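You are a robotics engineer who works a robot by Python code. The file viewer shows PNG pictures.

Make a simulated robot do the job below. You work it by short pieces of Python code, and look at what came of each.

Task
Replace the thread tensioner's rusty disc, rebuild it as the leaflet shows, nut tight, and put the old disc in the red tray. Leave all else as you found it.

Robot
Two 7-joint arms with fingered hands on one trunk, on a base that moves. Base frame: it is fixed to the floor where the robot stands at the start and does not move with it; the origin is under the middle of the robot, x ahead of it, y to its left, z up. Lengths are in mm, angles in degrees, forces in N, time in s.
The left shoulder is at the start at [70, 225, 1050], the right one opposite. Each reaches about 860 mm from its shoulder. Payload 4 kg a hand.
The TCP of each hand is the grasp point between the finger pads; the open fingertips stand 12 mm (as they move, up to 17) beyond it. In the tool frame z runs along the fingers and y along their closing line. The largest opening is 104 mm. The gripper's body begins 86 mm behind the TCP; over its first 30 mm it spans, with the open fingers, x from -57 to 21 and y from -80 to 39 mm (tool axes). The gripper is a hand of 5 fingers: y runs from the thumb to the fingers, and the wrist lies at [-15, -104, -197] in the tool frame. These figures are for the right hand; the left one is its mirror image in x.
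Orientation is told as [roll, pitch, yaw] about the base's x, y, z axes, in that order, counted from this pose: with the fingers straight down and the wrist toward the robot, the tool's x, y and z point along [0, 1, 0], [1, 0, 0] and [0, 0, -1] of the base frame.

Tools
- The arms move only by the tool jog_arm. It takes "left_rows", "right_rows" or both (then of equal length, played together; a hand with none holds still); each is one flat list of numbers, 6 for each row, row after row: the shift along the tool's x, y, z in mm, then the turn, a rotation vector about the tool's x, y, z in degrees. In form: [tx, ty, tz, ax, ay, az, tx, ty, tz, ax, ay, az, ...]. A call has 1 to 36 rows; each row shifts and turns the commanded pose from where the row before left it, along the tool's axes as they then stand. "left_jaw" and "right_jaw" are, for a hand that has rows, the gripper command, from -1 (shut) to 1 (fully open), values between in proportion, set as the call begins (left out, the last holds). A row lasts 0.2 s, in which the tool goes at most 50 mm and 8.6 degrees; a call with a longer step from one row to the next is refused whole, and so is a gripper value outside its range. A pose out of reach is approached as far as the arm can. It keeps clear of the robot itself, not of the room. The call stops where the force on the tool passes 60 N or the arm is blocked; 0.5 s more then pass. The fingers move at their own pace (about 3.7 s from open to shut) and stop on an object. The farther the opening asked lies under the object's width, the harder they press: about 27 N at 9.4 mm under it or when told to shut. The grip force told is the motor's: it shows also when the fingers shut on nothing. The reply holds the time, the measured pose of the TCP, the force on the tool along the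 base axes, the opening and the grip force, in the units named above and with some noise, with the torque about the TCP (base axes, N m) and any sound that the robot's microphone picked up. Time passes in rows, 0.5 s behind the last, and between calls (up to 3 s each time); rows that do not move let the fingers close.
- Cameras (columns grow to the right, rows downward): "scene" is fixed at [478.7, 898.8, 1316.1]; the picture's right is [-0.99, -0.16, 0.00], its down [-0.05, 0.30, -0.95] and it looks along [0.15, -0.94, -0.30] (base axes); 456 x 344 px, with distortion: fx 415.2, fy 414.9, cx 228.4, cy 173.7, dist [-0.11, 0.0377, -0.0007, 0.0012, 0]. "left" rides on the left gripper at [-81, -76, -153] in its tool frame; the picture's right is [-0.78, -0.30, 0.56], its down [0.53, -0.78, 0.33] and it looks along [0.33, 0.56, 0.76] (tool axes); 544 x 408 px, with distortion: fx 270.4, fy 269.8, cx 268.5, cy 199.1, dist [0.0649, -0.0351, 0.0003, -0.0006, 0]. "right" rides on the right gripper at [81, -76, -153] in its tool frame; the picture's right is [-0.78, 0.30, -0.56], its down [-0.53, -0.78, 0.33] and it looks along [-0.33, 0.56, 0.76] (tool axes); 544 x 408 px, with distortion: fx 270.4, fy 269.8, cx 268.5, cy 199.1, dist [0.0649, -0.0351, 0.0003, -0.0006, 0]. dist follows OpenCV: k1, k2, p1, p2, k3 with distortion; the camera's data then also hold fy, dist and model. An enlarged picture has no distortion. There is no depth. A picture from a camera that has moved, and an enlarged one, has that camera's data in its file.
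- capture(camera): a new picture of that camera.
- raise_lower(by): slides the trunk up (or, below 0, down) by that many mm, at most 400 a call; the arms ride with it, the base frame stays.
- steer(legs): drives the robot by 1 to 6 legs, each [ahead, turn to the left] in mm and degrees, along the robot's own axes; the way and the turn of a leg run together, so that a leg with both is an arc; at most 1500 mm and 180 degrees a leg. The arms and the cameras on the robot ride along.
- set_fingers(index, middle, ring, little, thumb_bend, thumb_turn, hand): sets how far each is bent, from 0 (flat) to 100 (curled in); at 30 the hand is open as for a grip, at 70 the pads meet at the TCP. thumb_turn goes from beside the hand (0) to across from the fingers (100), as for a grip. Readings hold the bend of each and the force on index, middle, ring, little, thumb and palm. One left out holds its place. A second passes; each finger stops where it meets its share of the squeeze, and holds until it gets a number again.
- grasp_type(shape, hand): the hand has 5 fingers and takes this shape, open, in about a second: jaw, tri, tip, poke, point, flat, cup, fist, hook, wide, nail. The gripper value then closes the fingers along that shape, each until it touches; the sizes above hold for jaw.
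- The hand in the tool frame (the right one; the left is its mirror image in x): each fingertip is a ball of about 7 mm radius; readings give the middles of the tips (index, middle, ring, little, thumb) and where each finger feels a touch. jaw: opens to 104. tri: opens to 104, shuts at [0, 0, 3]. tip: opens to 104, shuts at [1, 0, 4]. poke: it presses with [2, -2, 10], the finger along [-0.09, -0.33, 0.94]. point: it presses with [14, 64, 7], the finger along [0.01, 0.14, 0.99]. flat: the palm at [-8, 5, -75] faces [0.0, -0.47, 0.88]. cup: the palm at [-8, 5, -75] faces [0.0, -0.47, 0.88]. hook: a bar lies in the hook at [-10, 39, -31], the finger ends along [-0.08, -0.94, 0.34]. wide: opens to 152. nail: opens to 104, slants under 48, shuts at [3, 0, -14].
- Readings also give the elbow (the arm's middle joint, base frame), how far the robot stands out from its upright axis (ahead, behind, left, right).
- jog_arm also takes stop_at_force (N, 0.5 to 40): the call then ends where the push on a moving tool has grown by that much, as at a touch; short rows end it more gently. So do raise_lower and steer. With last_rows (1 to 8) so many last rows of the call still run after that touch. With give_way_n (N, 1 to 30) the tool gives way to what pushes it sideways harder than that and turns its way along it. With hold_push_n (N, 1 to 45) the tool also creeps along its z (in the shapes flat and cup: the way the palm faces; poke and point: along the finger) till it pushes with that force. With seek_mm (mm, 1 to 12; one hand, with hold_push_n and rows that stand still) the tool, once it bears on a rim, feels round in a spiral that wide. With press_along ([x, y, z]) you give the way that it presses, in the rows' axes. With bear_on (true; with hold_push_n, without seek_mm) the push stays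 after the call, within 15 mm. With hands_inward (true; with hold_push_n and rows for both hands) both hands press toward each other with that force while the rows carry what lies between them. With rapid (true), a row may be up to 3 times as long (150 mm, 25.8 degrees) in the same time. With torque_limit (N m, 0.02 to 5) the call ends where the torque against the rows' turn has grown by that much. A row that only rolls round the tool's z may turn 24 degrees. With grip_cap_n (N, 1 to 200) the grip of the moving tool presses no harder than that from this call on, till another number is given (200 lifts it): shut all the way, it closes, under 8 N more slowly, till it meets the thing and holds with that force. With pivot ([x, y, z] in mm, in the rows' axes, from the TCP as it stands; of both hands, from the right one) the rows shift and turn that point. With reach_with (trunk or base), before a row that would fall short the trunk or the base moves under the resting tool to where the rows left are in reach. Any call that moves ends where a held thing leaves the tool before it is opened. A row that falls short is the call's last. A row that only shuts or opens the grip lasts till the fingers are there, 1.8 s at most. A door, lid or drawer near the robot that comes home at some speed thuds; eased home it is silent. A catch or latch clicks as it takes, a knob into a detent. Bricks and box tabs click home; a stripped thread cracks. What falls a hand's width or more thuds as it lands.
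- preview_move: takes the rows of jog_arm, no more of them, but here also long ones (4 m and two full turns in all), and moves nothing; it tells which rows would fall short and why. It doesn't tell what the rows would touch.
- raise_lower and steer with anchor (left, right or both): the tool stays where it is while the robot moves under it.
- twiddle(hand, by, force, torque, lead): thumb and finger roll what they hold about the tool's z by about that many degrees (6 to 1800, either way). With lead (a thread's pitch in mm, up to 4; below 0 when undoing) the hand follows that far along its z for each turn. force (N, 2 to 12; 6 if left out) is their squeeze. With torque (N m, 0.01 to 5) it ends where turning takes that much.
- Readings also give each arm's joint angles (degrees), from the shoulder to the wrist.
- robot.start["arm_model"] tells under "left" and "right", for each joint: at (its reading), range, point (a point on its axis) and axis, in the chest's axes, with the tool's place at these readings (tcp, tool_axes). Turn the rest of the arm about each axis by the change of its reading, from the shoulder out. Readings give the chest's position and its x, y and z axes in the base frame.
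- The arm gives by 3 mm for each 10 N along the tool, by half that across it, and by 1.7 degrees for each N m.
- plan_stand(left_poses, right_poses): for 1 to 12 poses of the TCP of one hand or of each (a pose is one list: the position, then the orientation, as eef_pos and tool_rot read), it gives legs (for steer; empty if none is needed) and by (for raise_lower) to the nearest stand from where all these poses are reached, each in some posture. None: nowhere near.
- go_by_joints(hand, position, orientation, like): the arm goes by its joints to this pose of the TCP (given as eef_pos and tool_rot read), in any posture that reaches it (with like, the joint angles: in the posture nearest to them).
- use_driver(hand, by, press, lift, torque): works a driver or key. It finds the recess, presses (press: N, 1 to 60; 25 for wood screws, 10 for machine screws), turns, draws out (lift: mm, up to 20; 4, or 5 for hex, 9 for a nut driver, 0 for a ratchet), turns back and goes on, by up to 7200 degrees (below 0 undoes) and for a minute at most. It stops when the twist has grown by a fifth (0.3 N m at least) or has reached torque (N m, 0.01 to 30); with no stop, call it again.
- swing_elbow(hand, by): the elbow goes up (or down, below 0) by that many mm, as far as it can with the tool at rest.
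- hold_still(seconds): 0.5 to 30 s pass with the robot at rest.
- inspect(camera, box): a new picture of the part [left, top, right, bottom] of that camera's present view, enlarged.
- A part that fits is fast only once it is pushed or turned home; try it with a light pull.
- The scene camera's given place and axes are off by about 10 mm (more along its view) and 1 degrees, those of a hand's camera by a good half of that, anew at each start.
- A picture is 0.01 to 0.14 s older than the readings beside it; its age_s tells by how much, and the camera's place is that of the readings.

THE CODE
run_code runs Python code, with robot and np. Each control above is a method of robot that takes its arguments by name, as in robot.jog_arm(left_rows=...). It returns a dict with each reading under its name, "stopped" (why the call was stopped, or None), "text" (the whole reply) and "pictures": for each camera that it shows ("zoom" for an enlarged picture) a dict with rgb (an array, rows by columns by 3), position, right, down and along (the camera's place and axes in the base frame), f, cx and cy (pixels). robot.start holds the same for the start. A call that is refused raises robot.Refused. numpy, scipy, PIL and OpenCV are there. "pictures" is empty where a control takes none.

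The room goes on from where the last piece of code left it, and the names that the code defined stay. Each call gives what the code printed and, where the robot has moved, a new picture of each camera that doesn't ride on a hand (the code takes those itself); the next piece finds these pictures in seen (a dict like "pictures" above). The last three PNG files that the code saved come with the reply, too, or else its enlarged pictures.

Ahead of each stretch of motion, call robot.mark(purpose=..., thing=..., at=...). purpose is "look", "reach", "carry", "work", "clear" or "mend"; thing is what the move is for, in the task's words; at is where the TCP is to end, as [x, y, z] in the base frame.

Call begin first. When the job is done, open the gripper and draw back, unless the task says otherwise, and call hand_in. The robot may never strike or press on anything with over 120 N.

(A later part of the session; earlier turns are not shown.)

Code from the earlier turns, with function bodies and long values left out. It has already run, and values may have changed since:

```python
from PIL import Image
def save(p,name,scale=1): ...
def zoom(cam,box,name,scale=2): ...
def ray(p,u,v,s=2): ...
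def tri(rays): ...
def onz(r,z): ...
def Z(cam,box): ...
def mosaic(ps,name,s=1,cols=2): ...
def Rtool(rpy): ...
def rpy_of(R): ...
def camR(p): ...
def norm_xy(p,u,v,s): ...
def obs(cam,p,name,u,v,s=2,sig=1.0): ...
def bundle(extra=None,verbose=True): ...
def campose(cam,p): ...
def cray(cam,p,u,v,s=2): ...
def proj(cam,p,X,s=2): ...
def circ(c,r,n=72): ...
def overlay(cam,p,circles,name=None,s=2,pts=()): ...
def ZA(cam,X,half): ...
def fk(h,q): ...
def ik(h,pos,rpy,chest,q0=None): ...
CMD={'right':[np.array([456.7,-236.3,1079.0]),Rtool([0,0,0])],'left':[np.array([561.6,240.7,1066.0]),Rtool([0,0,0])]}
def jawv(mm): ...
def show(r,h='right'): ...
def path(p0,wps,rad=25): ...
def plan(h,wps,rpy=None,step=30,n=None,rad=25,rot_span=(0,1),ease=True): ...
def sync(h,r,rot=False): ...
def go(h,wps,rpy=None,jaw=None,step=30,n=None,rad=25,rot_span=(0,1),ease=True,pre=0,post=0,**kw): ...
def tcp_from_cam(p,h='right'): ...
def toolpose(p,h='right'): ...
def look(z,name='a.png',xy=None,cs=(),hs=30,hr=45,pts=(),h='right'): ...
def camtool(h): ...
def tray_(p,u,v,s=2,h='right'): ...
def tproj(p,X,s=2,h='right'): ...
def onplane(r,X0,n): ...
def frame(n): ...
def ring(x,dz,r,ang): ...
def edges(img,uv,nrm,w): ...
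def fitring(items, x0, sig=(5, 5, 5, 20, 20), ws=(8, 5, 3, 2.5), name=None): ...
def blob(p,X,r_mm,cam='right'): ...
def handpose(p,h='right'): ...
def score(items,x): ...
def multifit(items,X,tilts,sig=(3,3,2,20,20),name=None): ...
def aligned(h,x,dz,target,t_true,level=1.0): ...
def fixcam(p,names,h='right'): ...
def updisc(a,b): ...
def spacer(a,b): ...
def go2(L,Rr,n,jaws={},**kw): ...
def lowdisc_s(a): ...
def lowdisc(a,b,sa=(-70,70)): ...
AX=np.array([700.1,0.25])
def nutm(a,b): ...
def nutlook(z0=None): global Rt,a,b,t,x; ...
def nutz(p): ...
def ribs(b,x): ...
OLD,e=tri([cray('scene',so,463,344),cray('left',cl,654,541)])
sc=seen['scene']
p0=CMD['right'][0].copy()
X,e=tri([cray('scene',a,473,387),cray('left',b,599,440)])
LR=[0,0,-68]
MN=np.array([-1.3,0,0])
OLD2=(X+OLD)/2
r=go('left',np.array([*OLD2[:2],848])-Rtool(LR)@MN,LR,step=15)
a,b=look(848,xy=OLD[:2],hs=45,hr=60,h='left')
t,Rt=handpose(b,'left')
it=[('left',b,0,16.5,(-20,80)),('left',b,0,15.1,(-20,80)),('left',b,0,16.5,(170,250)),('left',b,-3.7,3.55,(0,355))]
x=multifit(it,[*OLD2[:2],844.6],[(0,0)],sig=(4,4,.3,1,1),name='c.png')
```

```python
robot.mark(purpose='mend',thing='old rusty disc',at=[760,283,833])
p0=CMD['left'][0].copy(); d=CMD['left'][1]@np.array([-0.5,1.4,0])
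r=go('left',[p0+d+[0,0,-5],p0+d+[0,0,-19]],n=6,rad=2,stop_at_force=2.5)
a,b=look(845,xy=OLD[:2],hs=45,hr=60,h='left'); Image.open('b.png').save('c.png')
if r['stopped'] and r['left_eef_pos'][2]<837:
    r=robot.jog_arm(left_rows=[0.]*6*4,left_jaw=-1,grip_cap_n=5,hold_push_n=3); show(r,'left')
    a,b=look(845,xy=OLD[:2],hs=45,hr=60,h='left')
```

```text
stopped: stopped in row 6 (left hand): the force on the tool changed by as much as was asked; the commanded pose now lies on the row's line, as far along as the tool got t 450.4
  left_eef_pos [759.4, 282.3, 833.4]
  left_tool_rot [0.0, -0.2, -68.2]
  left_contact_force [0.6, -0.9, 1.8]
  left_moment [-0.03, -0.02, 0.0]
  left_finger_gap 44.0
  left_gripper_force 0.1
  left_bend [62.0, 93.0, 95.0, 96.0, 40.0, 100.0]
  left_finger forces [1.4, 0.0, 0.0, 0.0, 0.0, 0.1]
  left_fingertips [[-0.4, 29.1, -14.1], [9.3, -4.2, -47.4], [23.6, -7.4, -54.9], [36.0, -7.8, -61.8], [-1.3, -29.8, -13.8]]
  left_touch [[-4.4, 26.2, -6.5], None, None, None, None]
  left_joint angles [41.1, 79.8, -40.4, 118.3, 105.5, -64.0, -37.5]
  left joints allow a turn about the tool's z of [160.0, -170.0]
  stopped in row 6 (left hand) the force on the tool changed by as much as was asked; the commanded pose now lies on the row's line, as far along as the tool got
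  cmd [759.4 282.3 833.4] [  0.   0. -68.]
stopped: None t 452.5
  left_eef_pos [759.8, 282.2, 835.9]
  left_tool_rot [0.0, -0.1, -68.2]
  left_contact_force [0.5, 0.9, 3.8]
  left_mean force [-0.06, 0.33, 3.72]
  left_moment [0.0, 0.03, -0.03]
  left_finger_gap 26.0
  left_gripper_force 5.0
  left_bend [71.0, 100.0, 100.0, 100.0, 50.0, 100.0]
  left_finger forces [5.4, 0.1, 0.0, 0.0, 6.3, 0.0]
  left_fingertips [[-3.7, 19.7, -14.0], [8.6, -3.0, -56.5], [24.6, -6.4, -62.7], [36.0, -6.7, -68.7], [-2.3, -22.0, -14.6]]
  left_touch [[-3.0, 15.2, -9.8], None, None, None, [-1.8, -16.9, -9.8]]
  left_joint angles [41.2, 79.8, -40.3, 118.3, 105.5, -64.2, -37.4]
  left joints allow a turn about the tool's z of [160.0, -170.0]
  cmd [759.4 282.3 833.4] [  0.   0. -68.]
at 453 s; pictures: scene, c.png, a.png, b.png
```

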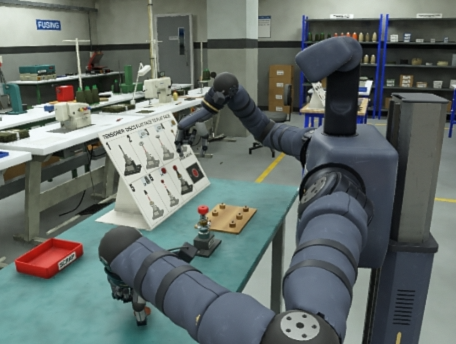

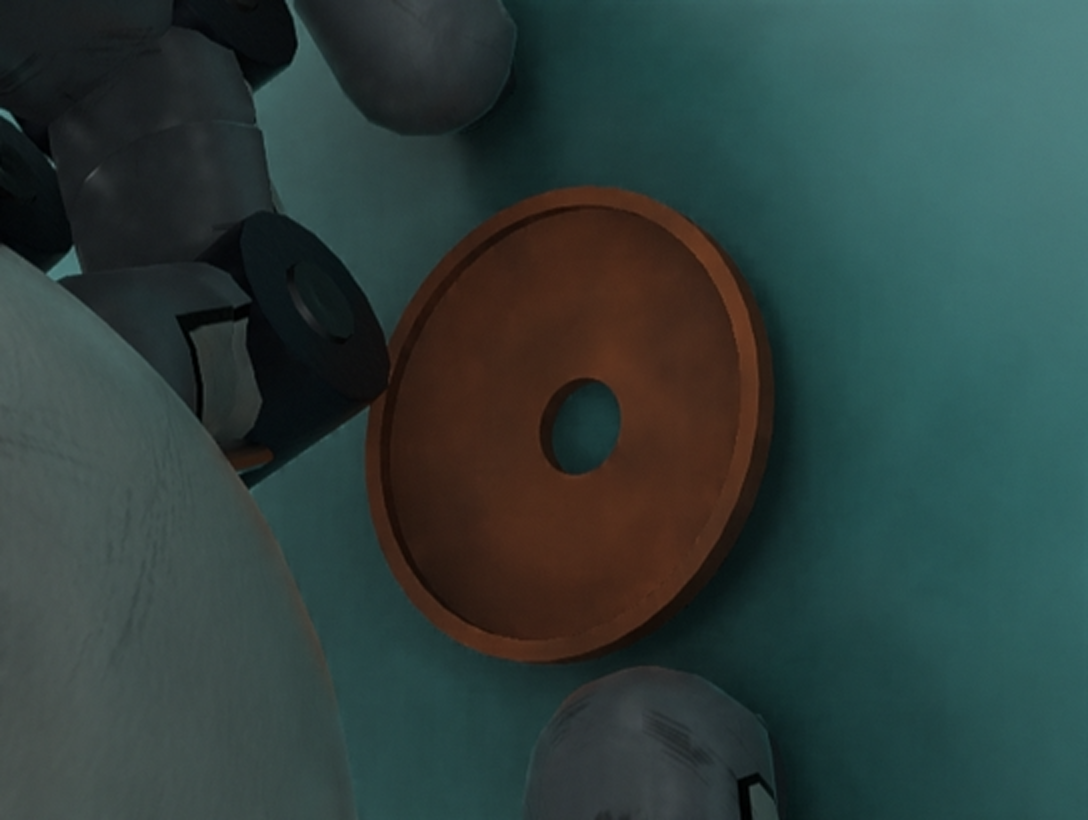

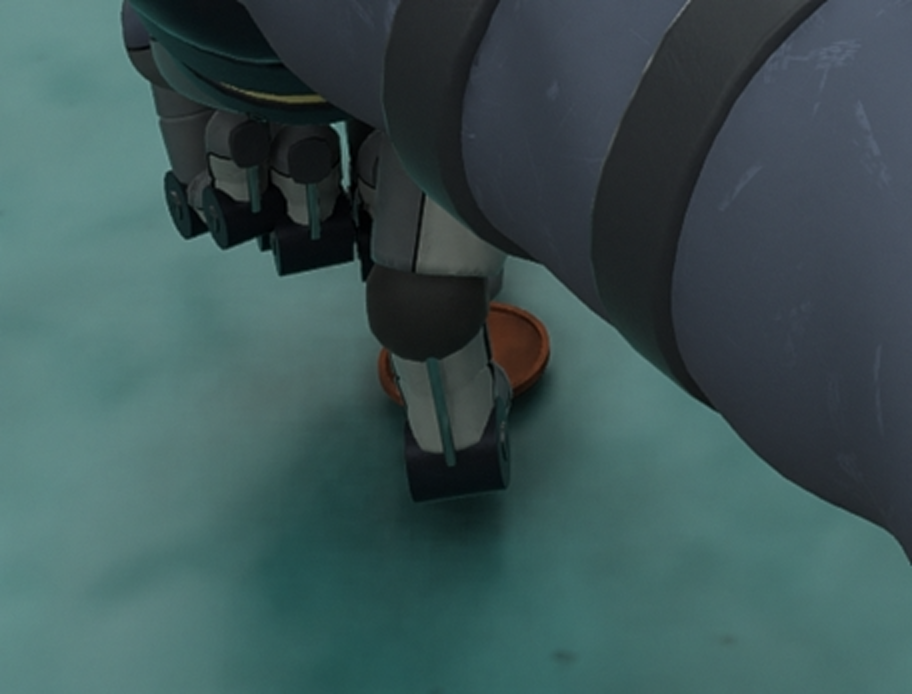

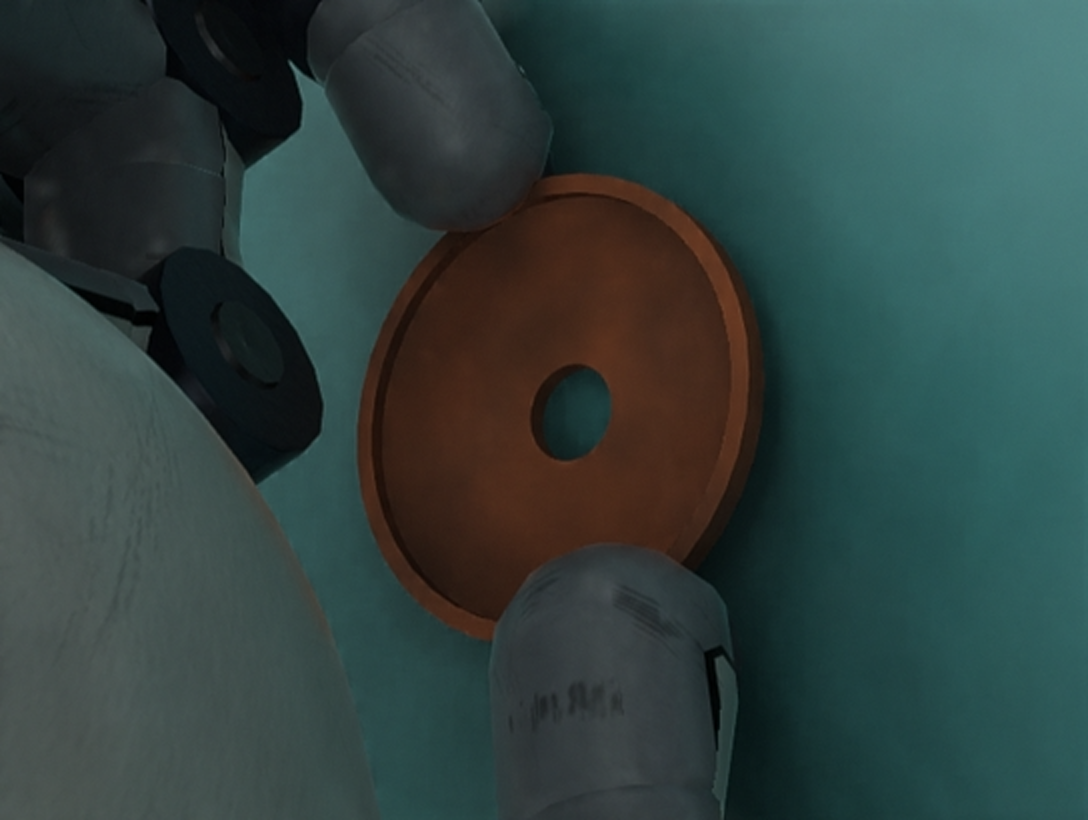

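```python
CMD['left'][0]=np.array([759.7,282.4,834.0]); p0=CMD['left'][0].copy(); TR=np.array([1046,133.3])
pv=robot.preview_move(left_rows=plan('left',[p0+[0,0,52],[*TR,890],[*TR,840]],step=40,rad=[30,14])[0])['text']; print(pv)
assert pv.startswith('every row')
robot.mark(purpose='carry',thing='old rusty disc',at=[1046,133,840])
r=go('left',[p0+[0,0,52],[*TR,888],[*TR,868]],step=38,rad=[30,14],grip_cap_n=4)
p=robot.capture(camera='left')['pictures']['left']; save(p,'a.png',2)
a=Z('scene',[5,215,105,290]); save(a,'b.png',2)
```

```text
every row is in reach
left fingertips at the last pose, as now bent (base frame): [[1051.0, 113.0, 853.0], [1053.0, 139.0, 896.0], [1067.0, 148.0, 902.0], [1078.0, 153.0, 908.0], [1036.0, 152.0, 854.0]]
stopped: None t 456.0
  left_eef_pos [1046.5, 132.7, 866.3]
  left_tool_rot [-0.1, -0.1, -68.2]
  left_contact_force [-0.4, 1.1, 0.2]
  left_moment [0.03, 0.01, 0.02]
  left_finger_gap 25.8
  left_gripper_force 3.9
  left_bend [71.0, 99.0, 100.0, 100.0, 50.0, 100.0]
  left_finger forces [5.1, 0.0, 0.1, 0.0, 5.3, 0.0]
  left_fingertips [[-2.6, 18.4, -13.7], [9.2, -3.7, -56.7], [24.4, -5.3, -63.1], [37.4, -6.9, -67.8], [-2.3, -22.0, -14.6]]
  left_touch [[-0.6, 14.8, -8.3], None, None, None, [-1.6, -17.1, -9.6]]
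  left_joint angles [78.5, 17.7, -51.4, 42.3, 84.5, -80.1, -50.4]
  left joints allow a turn about the tool's z of [10.0, -150.0]
  cmd [1046.   133.3  868. ] [  0.   0. -68.]
at 456 s; pictures: scene, a.png, b.png
```

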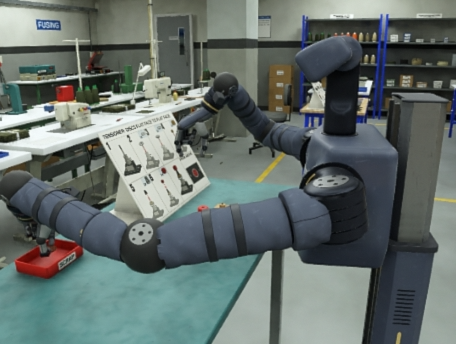

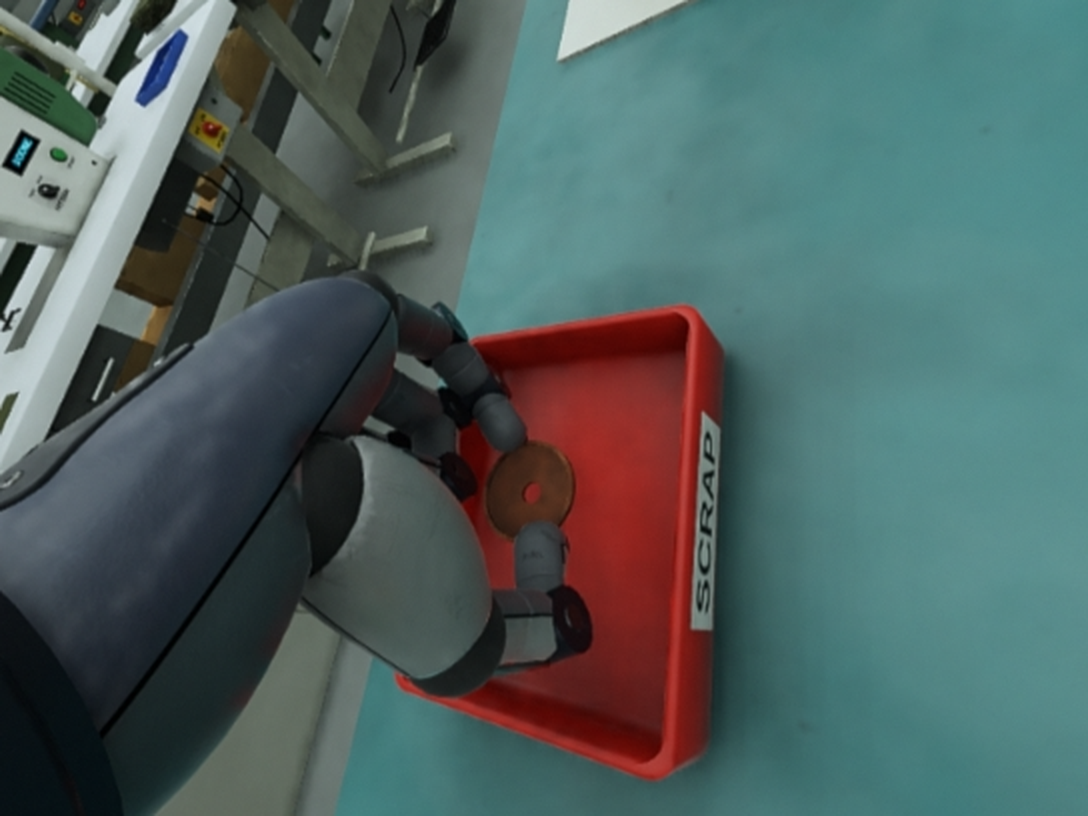

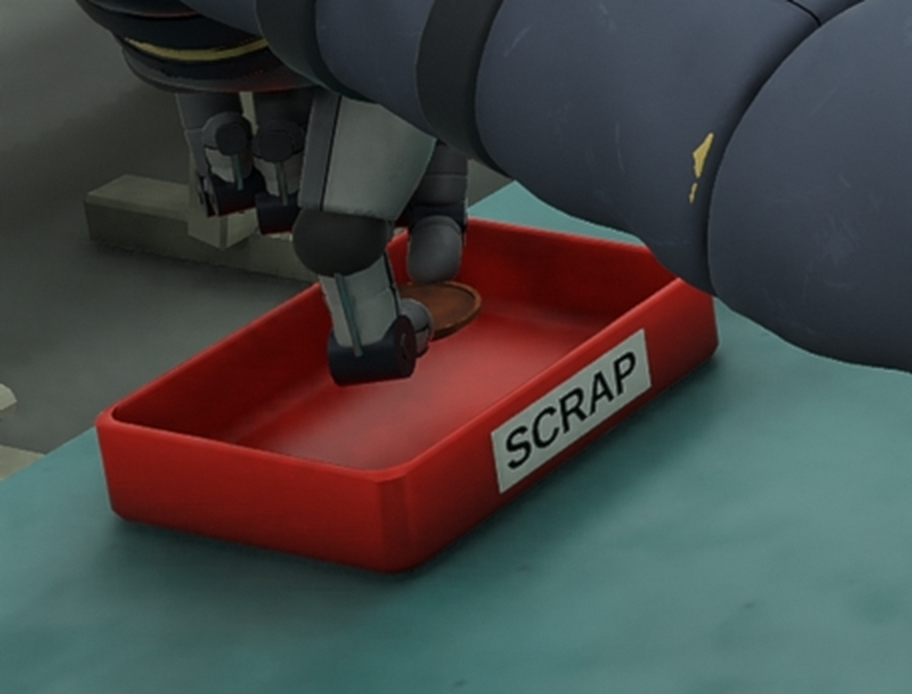

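```python
r=go('left',CMD['left'][0]+[0,0,-27],n=6,ease=False,stop_at_force=2.5)
robot.mark(purpose='clear',thing='old rusty disc',at=[860,260,1020])
r=robot.jog_arm(left_rows=[0.]*6*2,left_jaw=jawv(43)); show(r,'left')
p=robot.capture(camera='left')['pictures']['left']; save(p,'a.png',2)
a=Z('scene',[5,215,105,290]); save(a,'b.png',2)
```

```text
stopped: None t 457.7
  left_eef_pos [1046.3, 132.4, 840.4]
  left_tool_rot [-0.1, -0.1, -68.3]
  left_contact_force [0.6, -0.4, 0.6]
  left_moment [0.01, -0.02, 0.01]
  left_finger_gap 25.8
  left_gripper_force 3.9
  left_bend [71.0, 99.0, 100.0, 100.0, 50.0, 100.0]
  left_finger forces [5.1, 0.0, 0.0, 0.1, 5.3, 0.0]
  left_fingertips [[-2.6, 18.4, -13.7], [9.2, -3.7, -56.7], [24.4, -5.3, -63.1], [37.4, -6.9, -67.8], [-2.3, -22.0, -14.6]]
  left_touch [[-1.2, 15.2, -8.7], None, None, None, [-1.9, -16.3, -9.6]]
  left_joint angles [75.8, 17.8, -51.2, 42.9, 83.9, -78.0, -51.4]
  left joints allow a turn about the tool's z of [10.0, -150.0]
  cmd [1046.   133.3  841. ] [  0.   0. -68.]
stopped: None t 459.2
  left_eef_pos [1046.9, 133.3, 840.3]
  left_tool_rot [-0.1, -0.1, -68.2]
  left_contact_force [0.2, 0.1, 0.9]
  left_mean force [0.01, 0.07, -0.1]
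  left_moment [0.0, 0.04, -0.02]
  left_finger_gap 41.7
  left_gripper_force 0.1
  left_bend [63.0, 93.0, 95.0, 97.0, 41.0, 100.0]
  left_finger forces [0.0, 0.0, 0.1, 0.0, 0.0, 0.0]
  left_fingertips [[-0.6, 28.2, -13.6], [8.5, -3.5, -47.1], [24.1, -8.4, -55.7], [36.1, -8.5, -62.2], [-0.2, -28.8, -15.3]]
  left_joint angles [75.8, 17.8, -51.2, 42.8, 83.9, -78.1, -51.5]
  left joints allow a turn about the tool's z of [10.0, -150.0]
  cmd [1046.   133.3  841. ] [  0.   0. -68.]
at 459 s; pictures: scene, a.png, b.png
```

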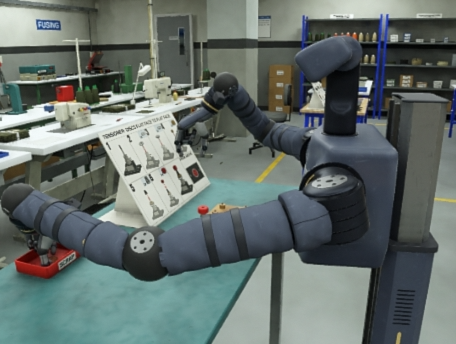

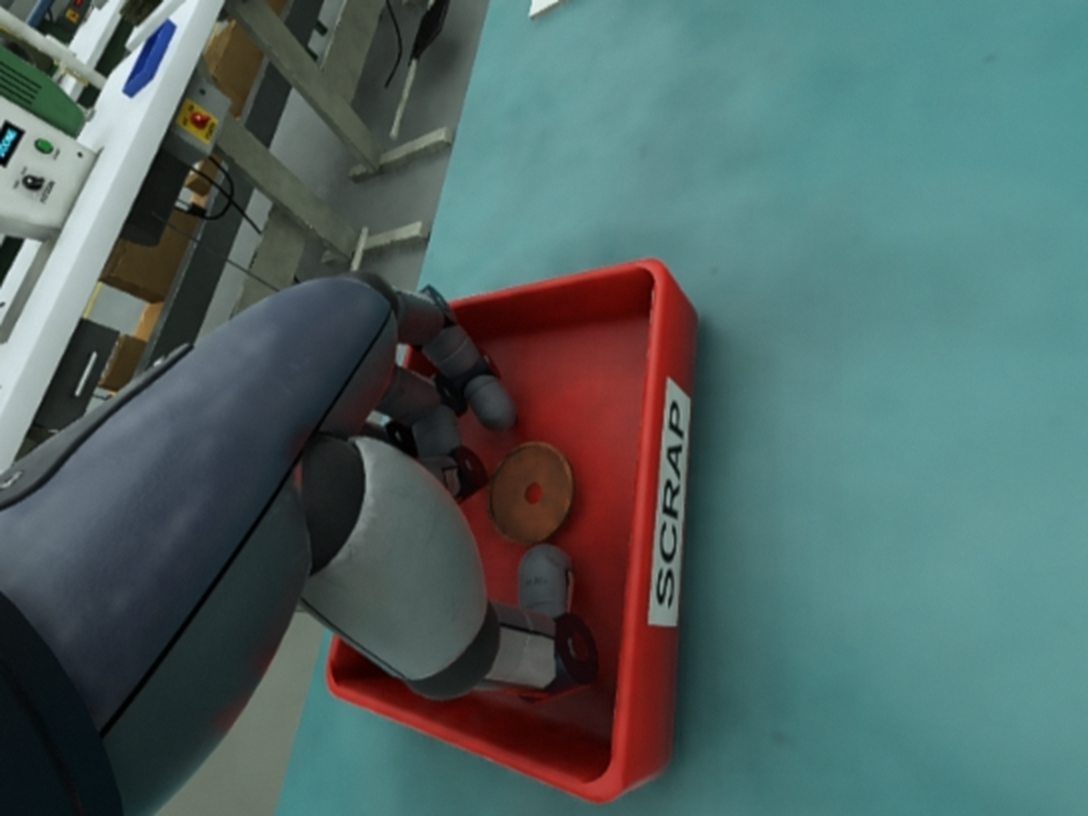

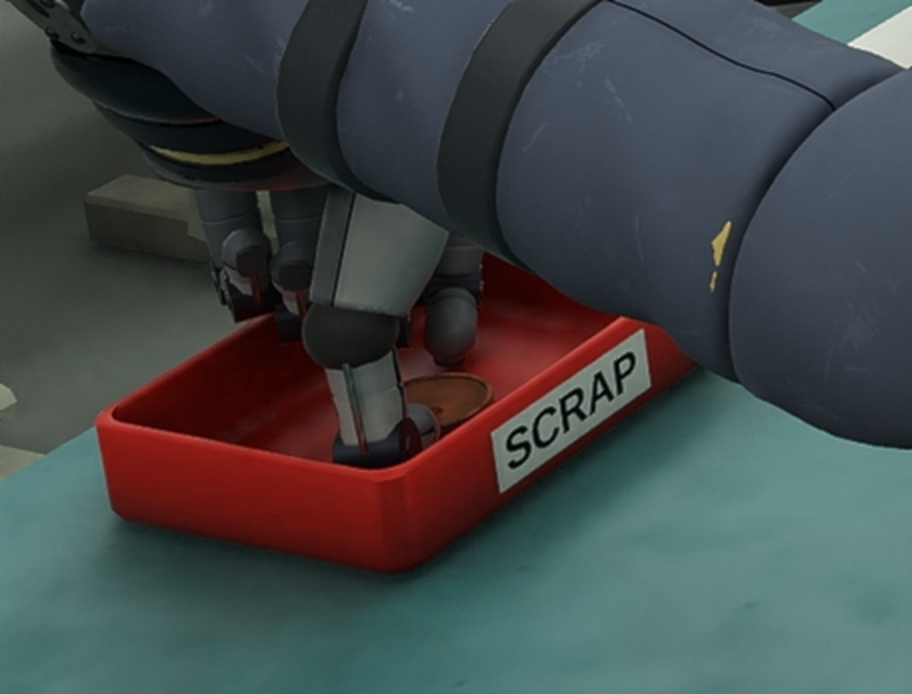

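```python
p0=CMD['left'][0].copy()
r=go('left',[p0+[0,0,80],[880,250,1010]],[0,0,-30],step=42,rad=40,rot_span=(.2,1))
print(r['right_eef_pos'],r['right_finger_gap'])
a=Z('scene',[5,215,105,290]); save(a,'a.png',2)
s2=ZA('scene',[*AX,905],36); save(s2,'b.png',2); print(nutz(ZA('scene',[*AX,920],24)))
p=robot.capture(camera='right')['pictures']['right']; save(p,'c.png',2)
```

```text
stopped: None t 461.9
  left_eef_pos [879.1, 249.9, 1007.8]
  left_tool_rot [0.1, -0.4, -30.1]
  left_contact_force [-0.2, 0.3, -0.3]
  left_moment [0.0, -0.02, -0.02]
  left_finger_gap 41.7
  left_gripper_force 0.0
  left_bend [63.0, 93.0, 95.0, 97.0, 41.0, 100.0]
  left_finger forces [0.0, 0.0, 0.1, 0.0, 0.0, 0.1]
  left_fingertips [[-0.6, 28.2, -13.6], [8.5, -3.5, -47.1], [24.9, -8.2, -54.8], [36.1, -8.5, -62.2], [-0.2, -28.8, -15.3]]
  left_joint angles [77.5, 54.8, -43.9, 104.3, 81.2, -90.4, 13.8]
  left joints allow a turn about the tool's z of [120.0, -170.0]
  cmd [ 880.  250. 1010.] [  0.   0. -30.]
[788.6, -243.7, 1021.1] 46.4
[700.16   0.1  950.62  -0.    -0.  ]
at 462 s; pictures: scene, a.png, b.png, c.png
```

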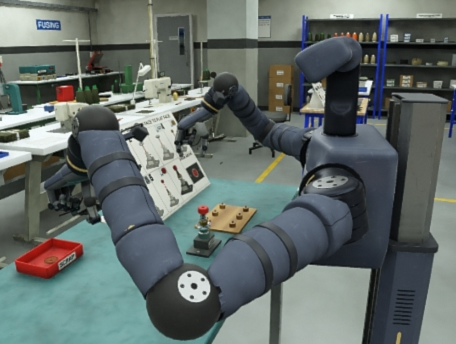

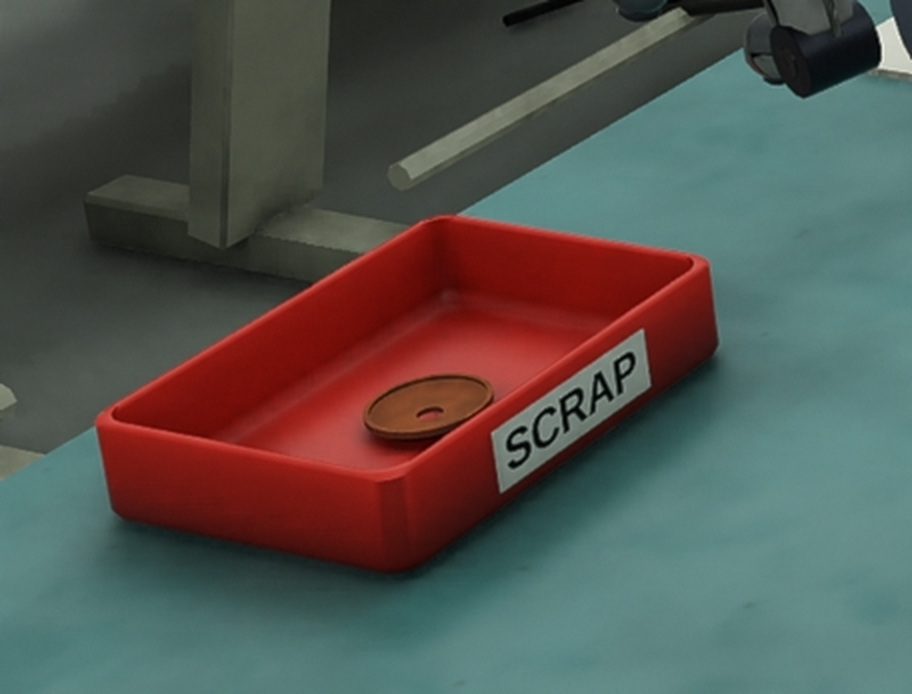

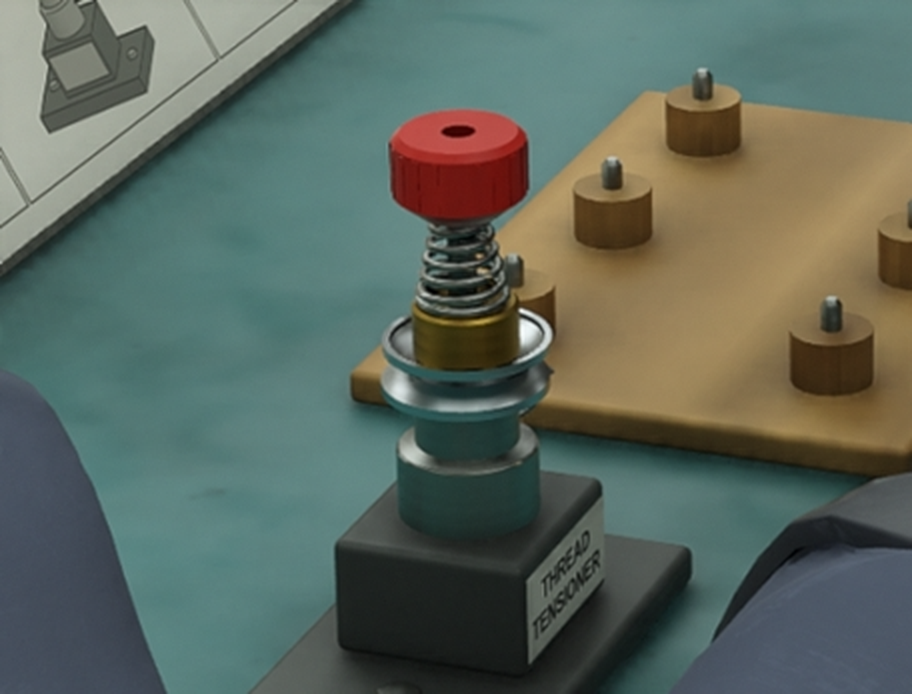

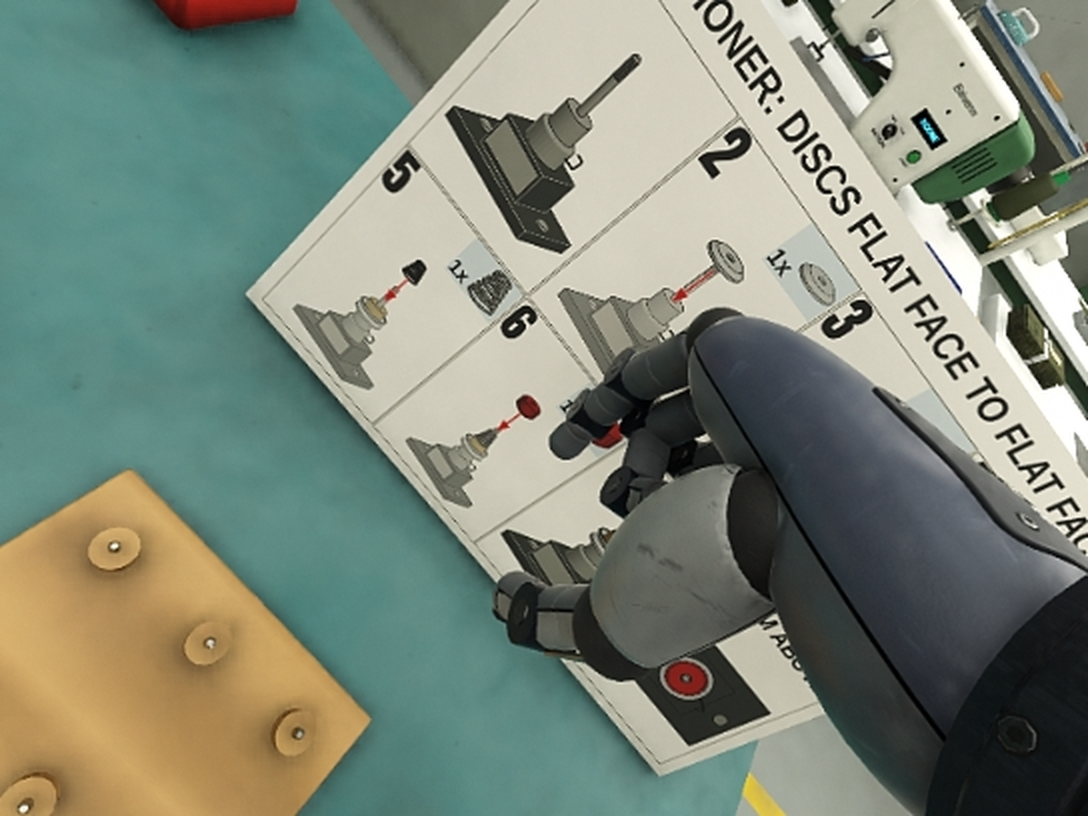

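Request:
hand_in()

```text
Handed in.
```

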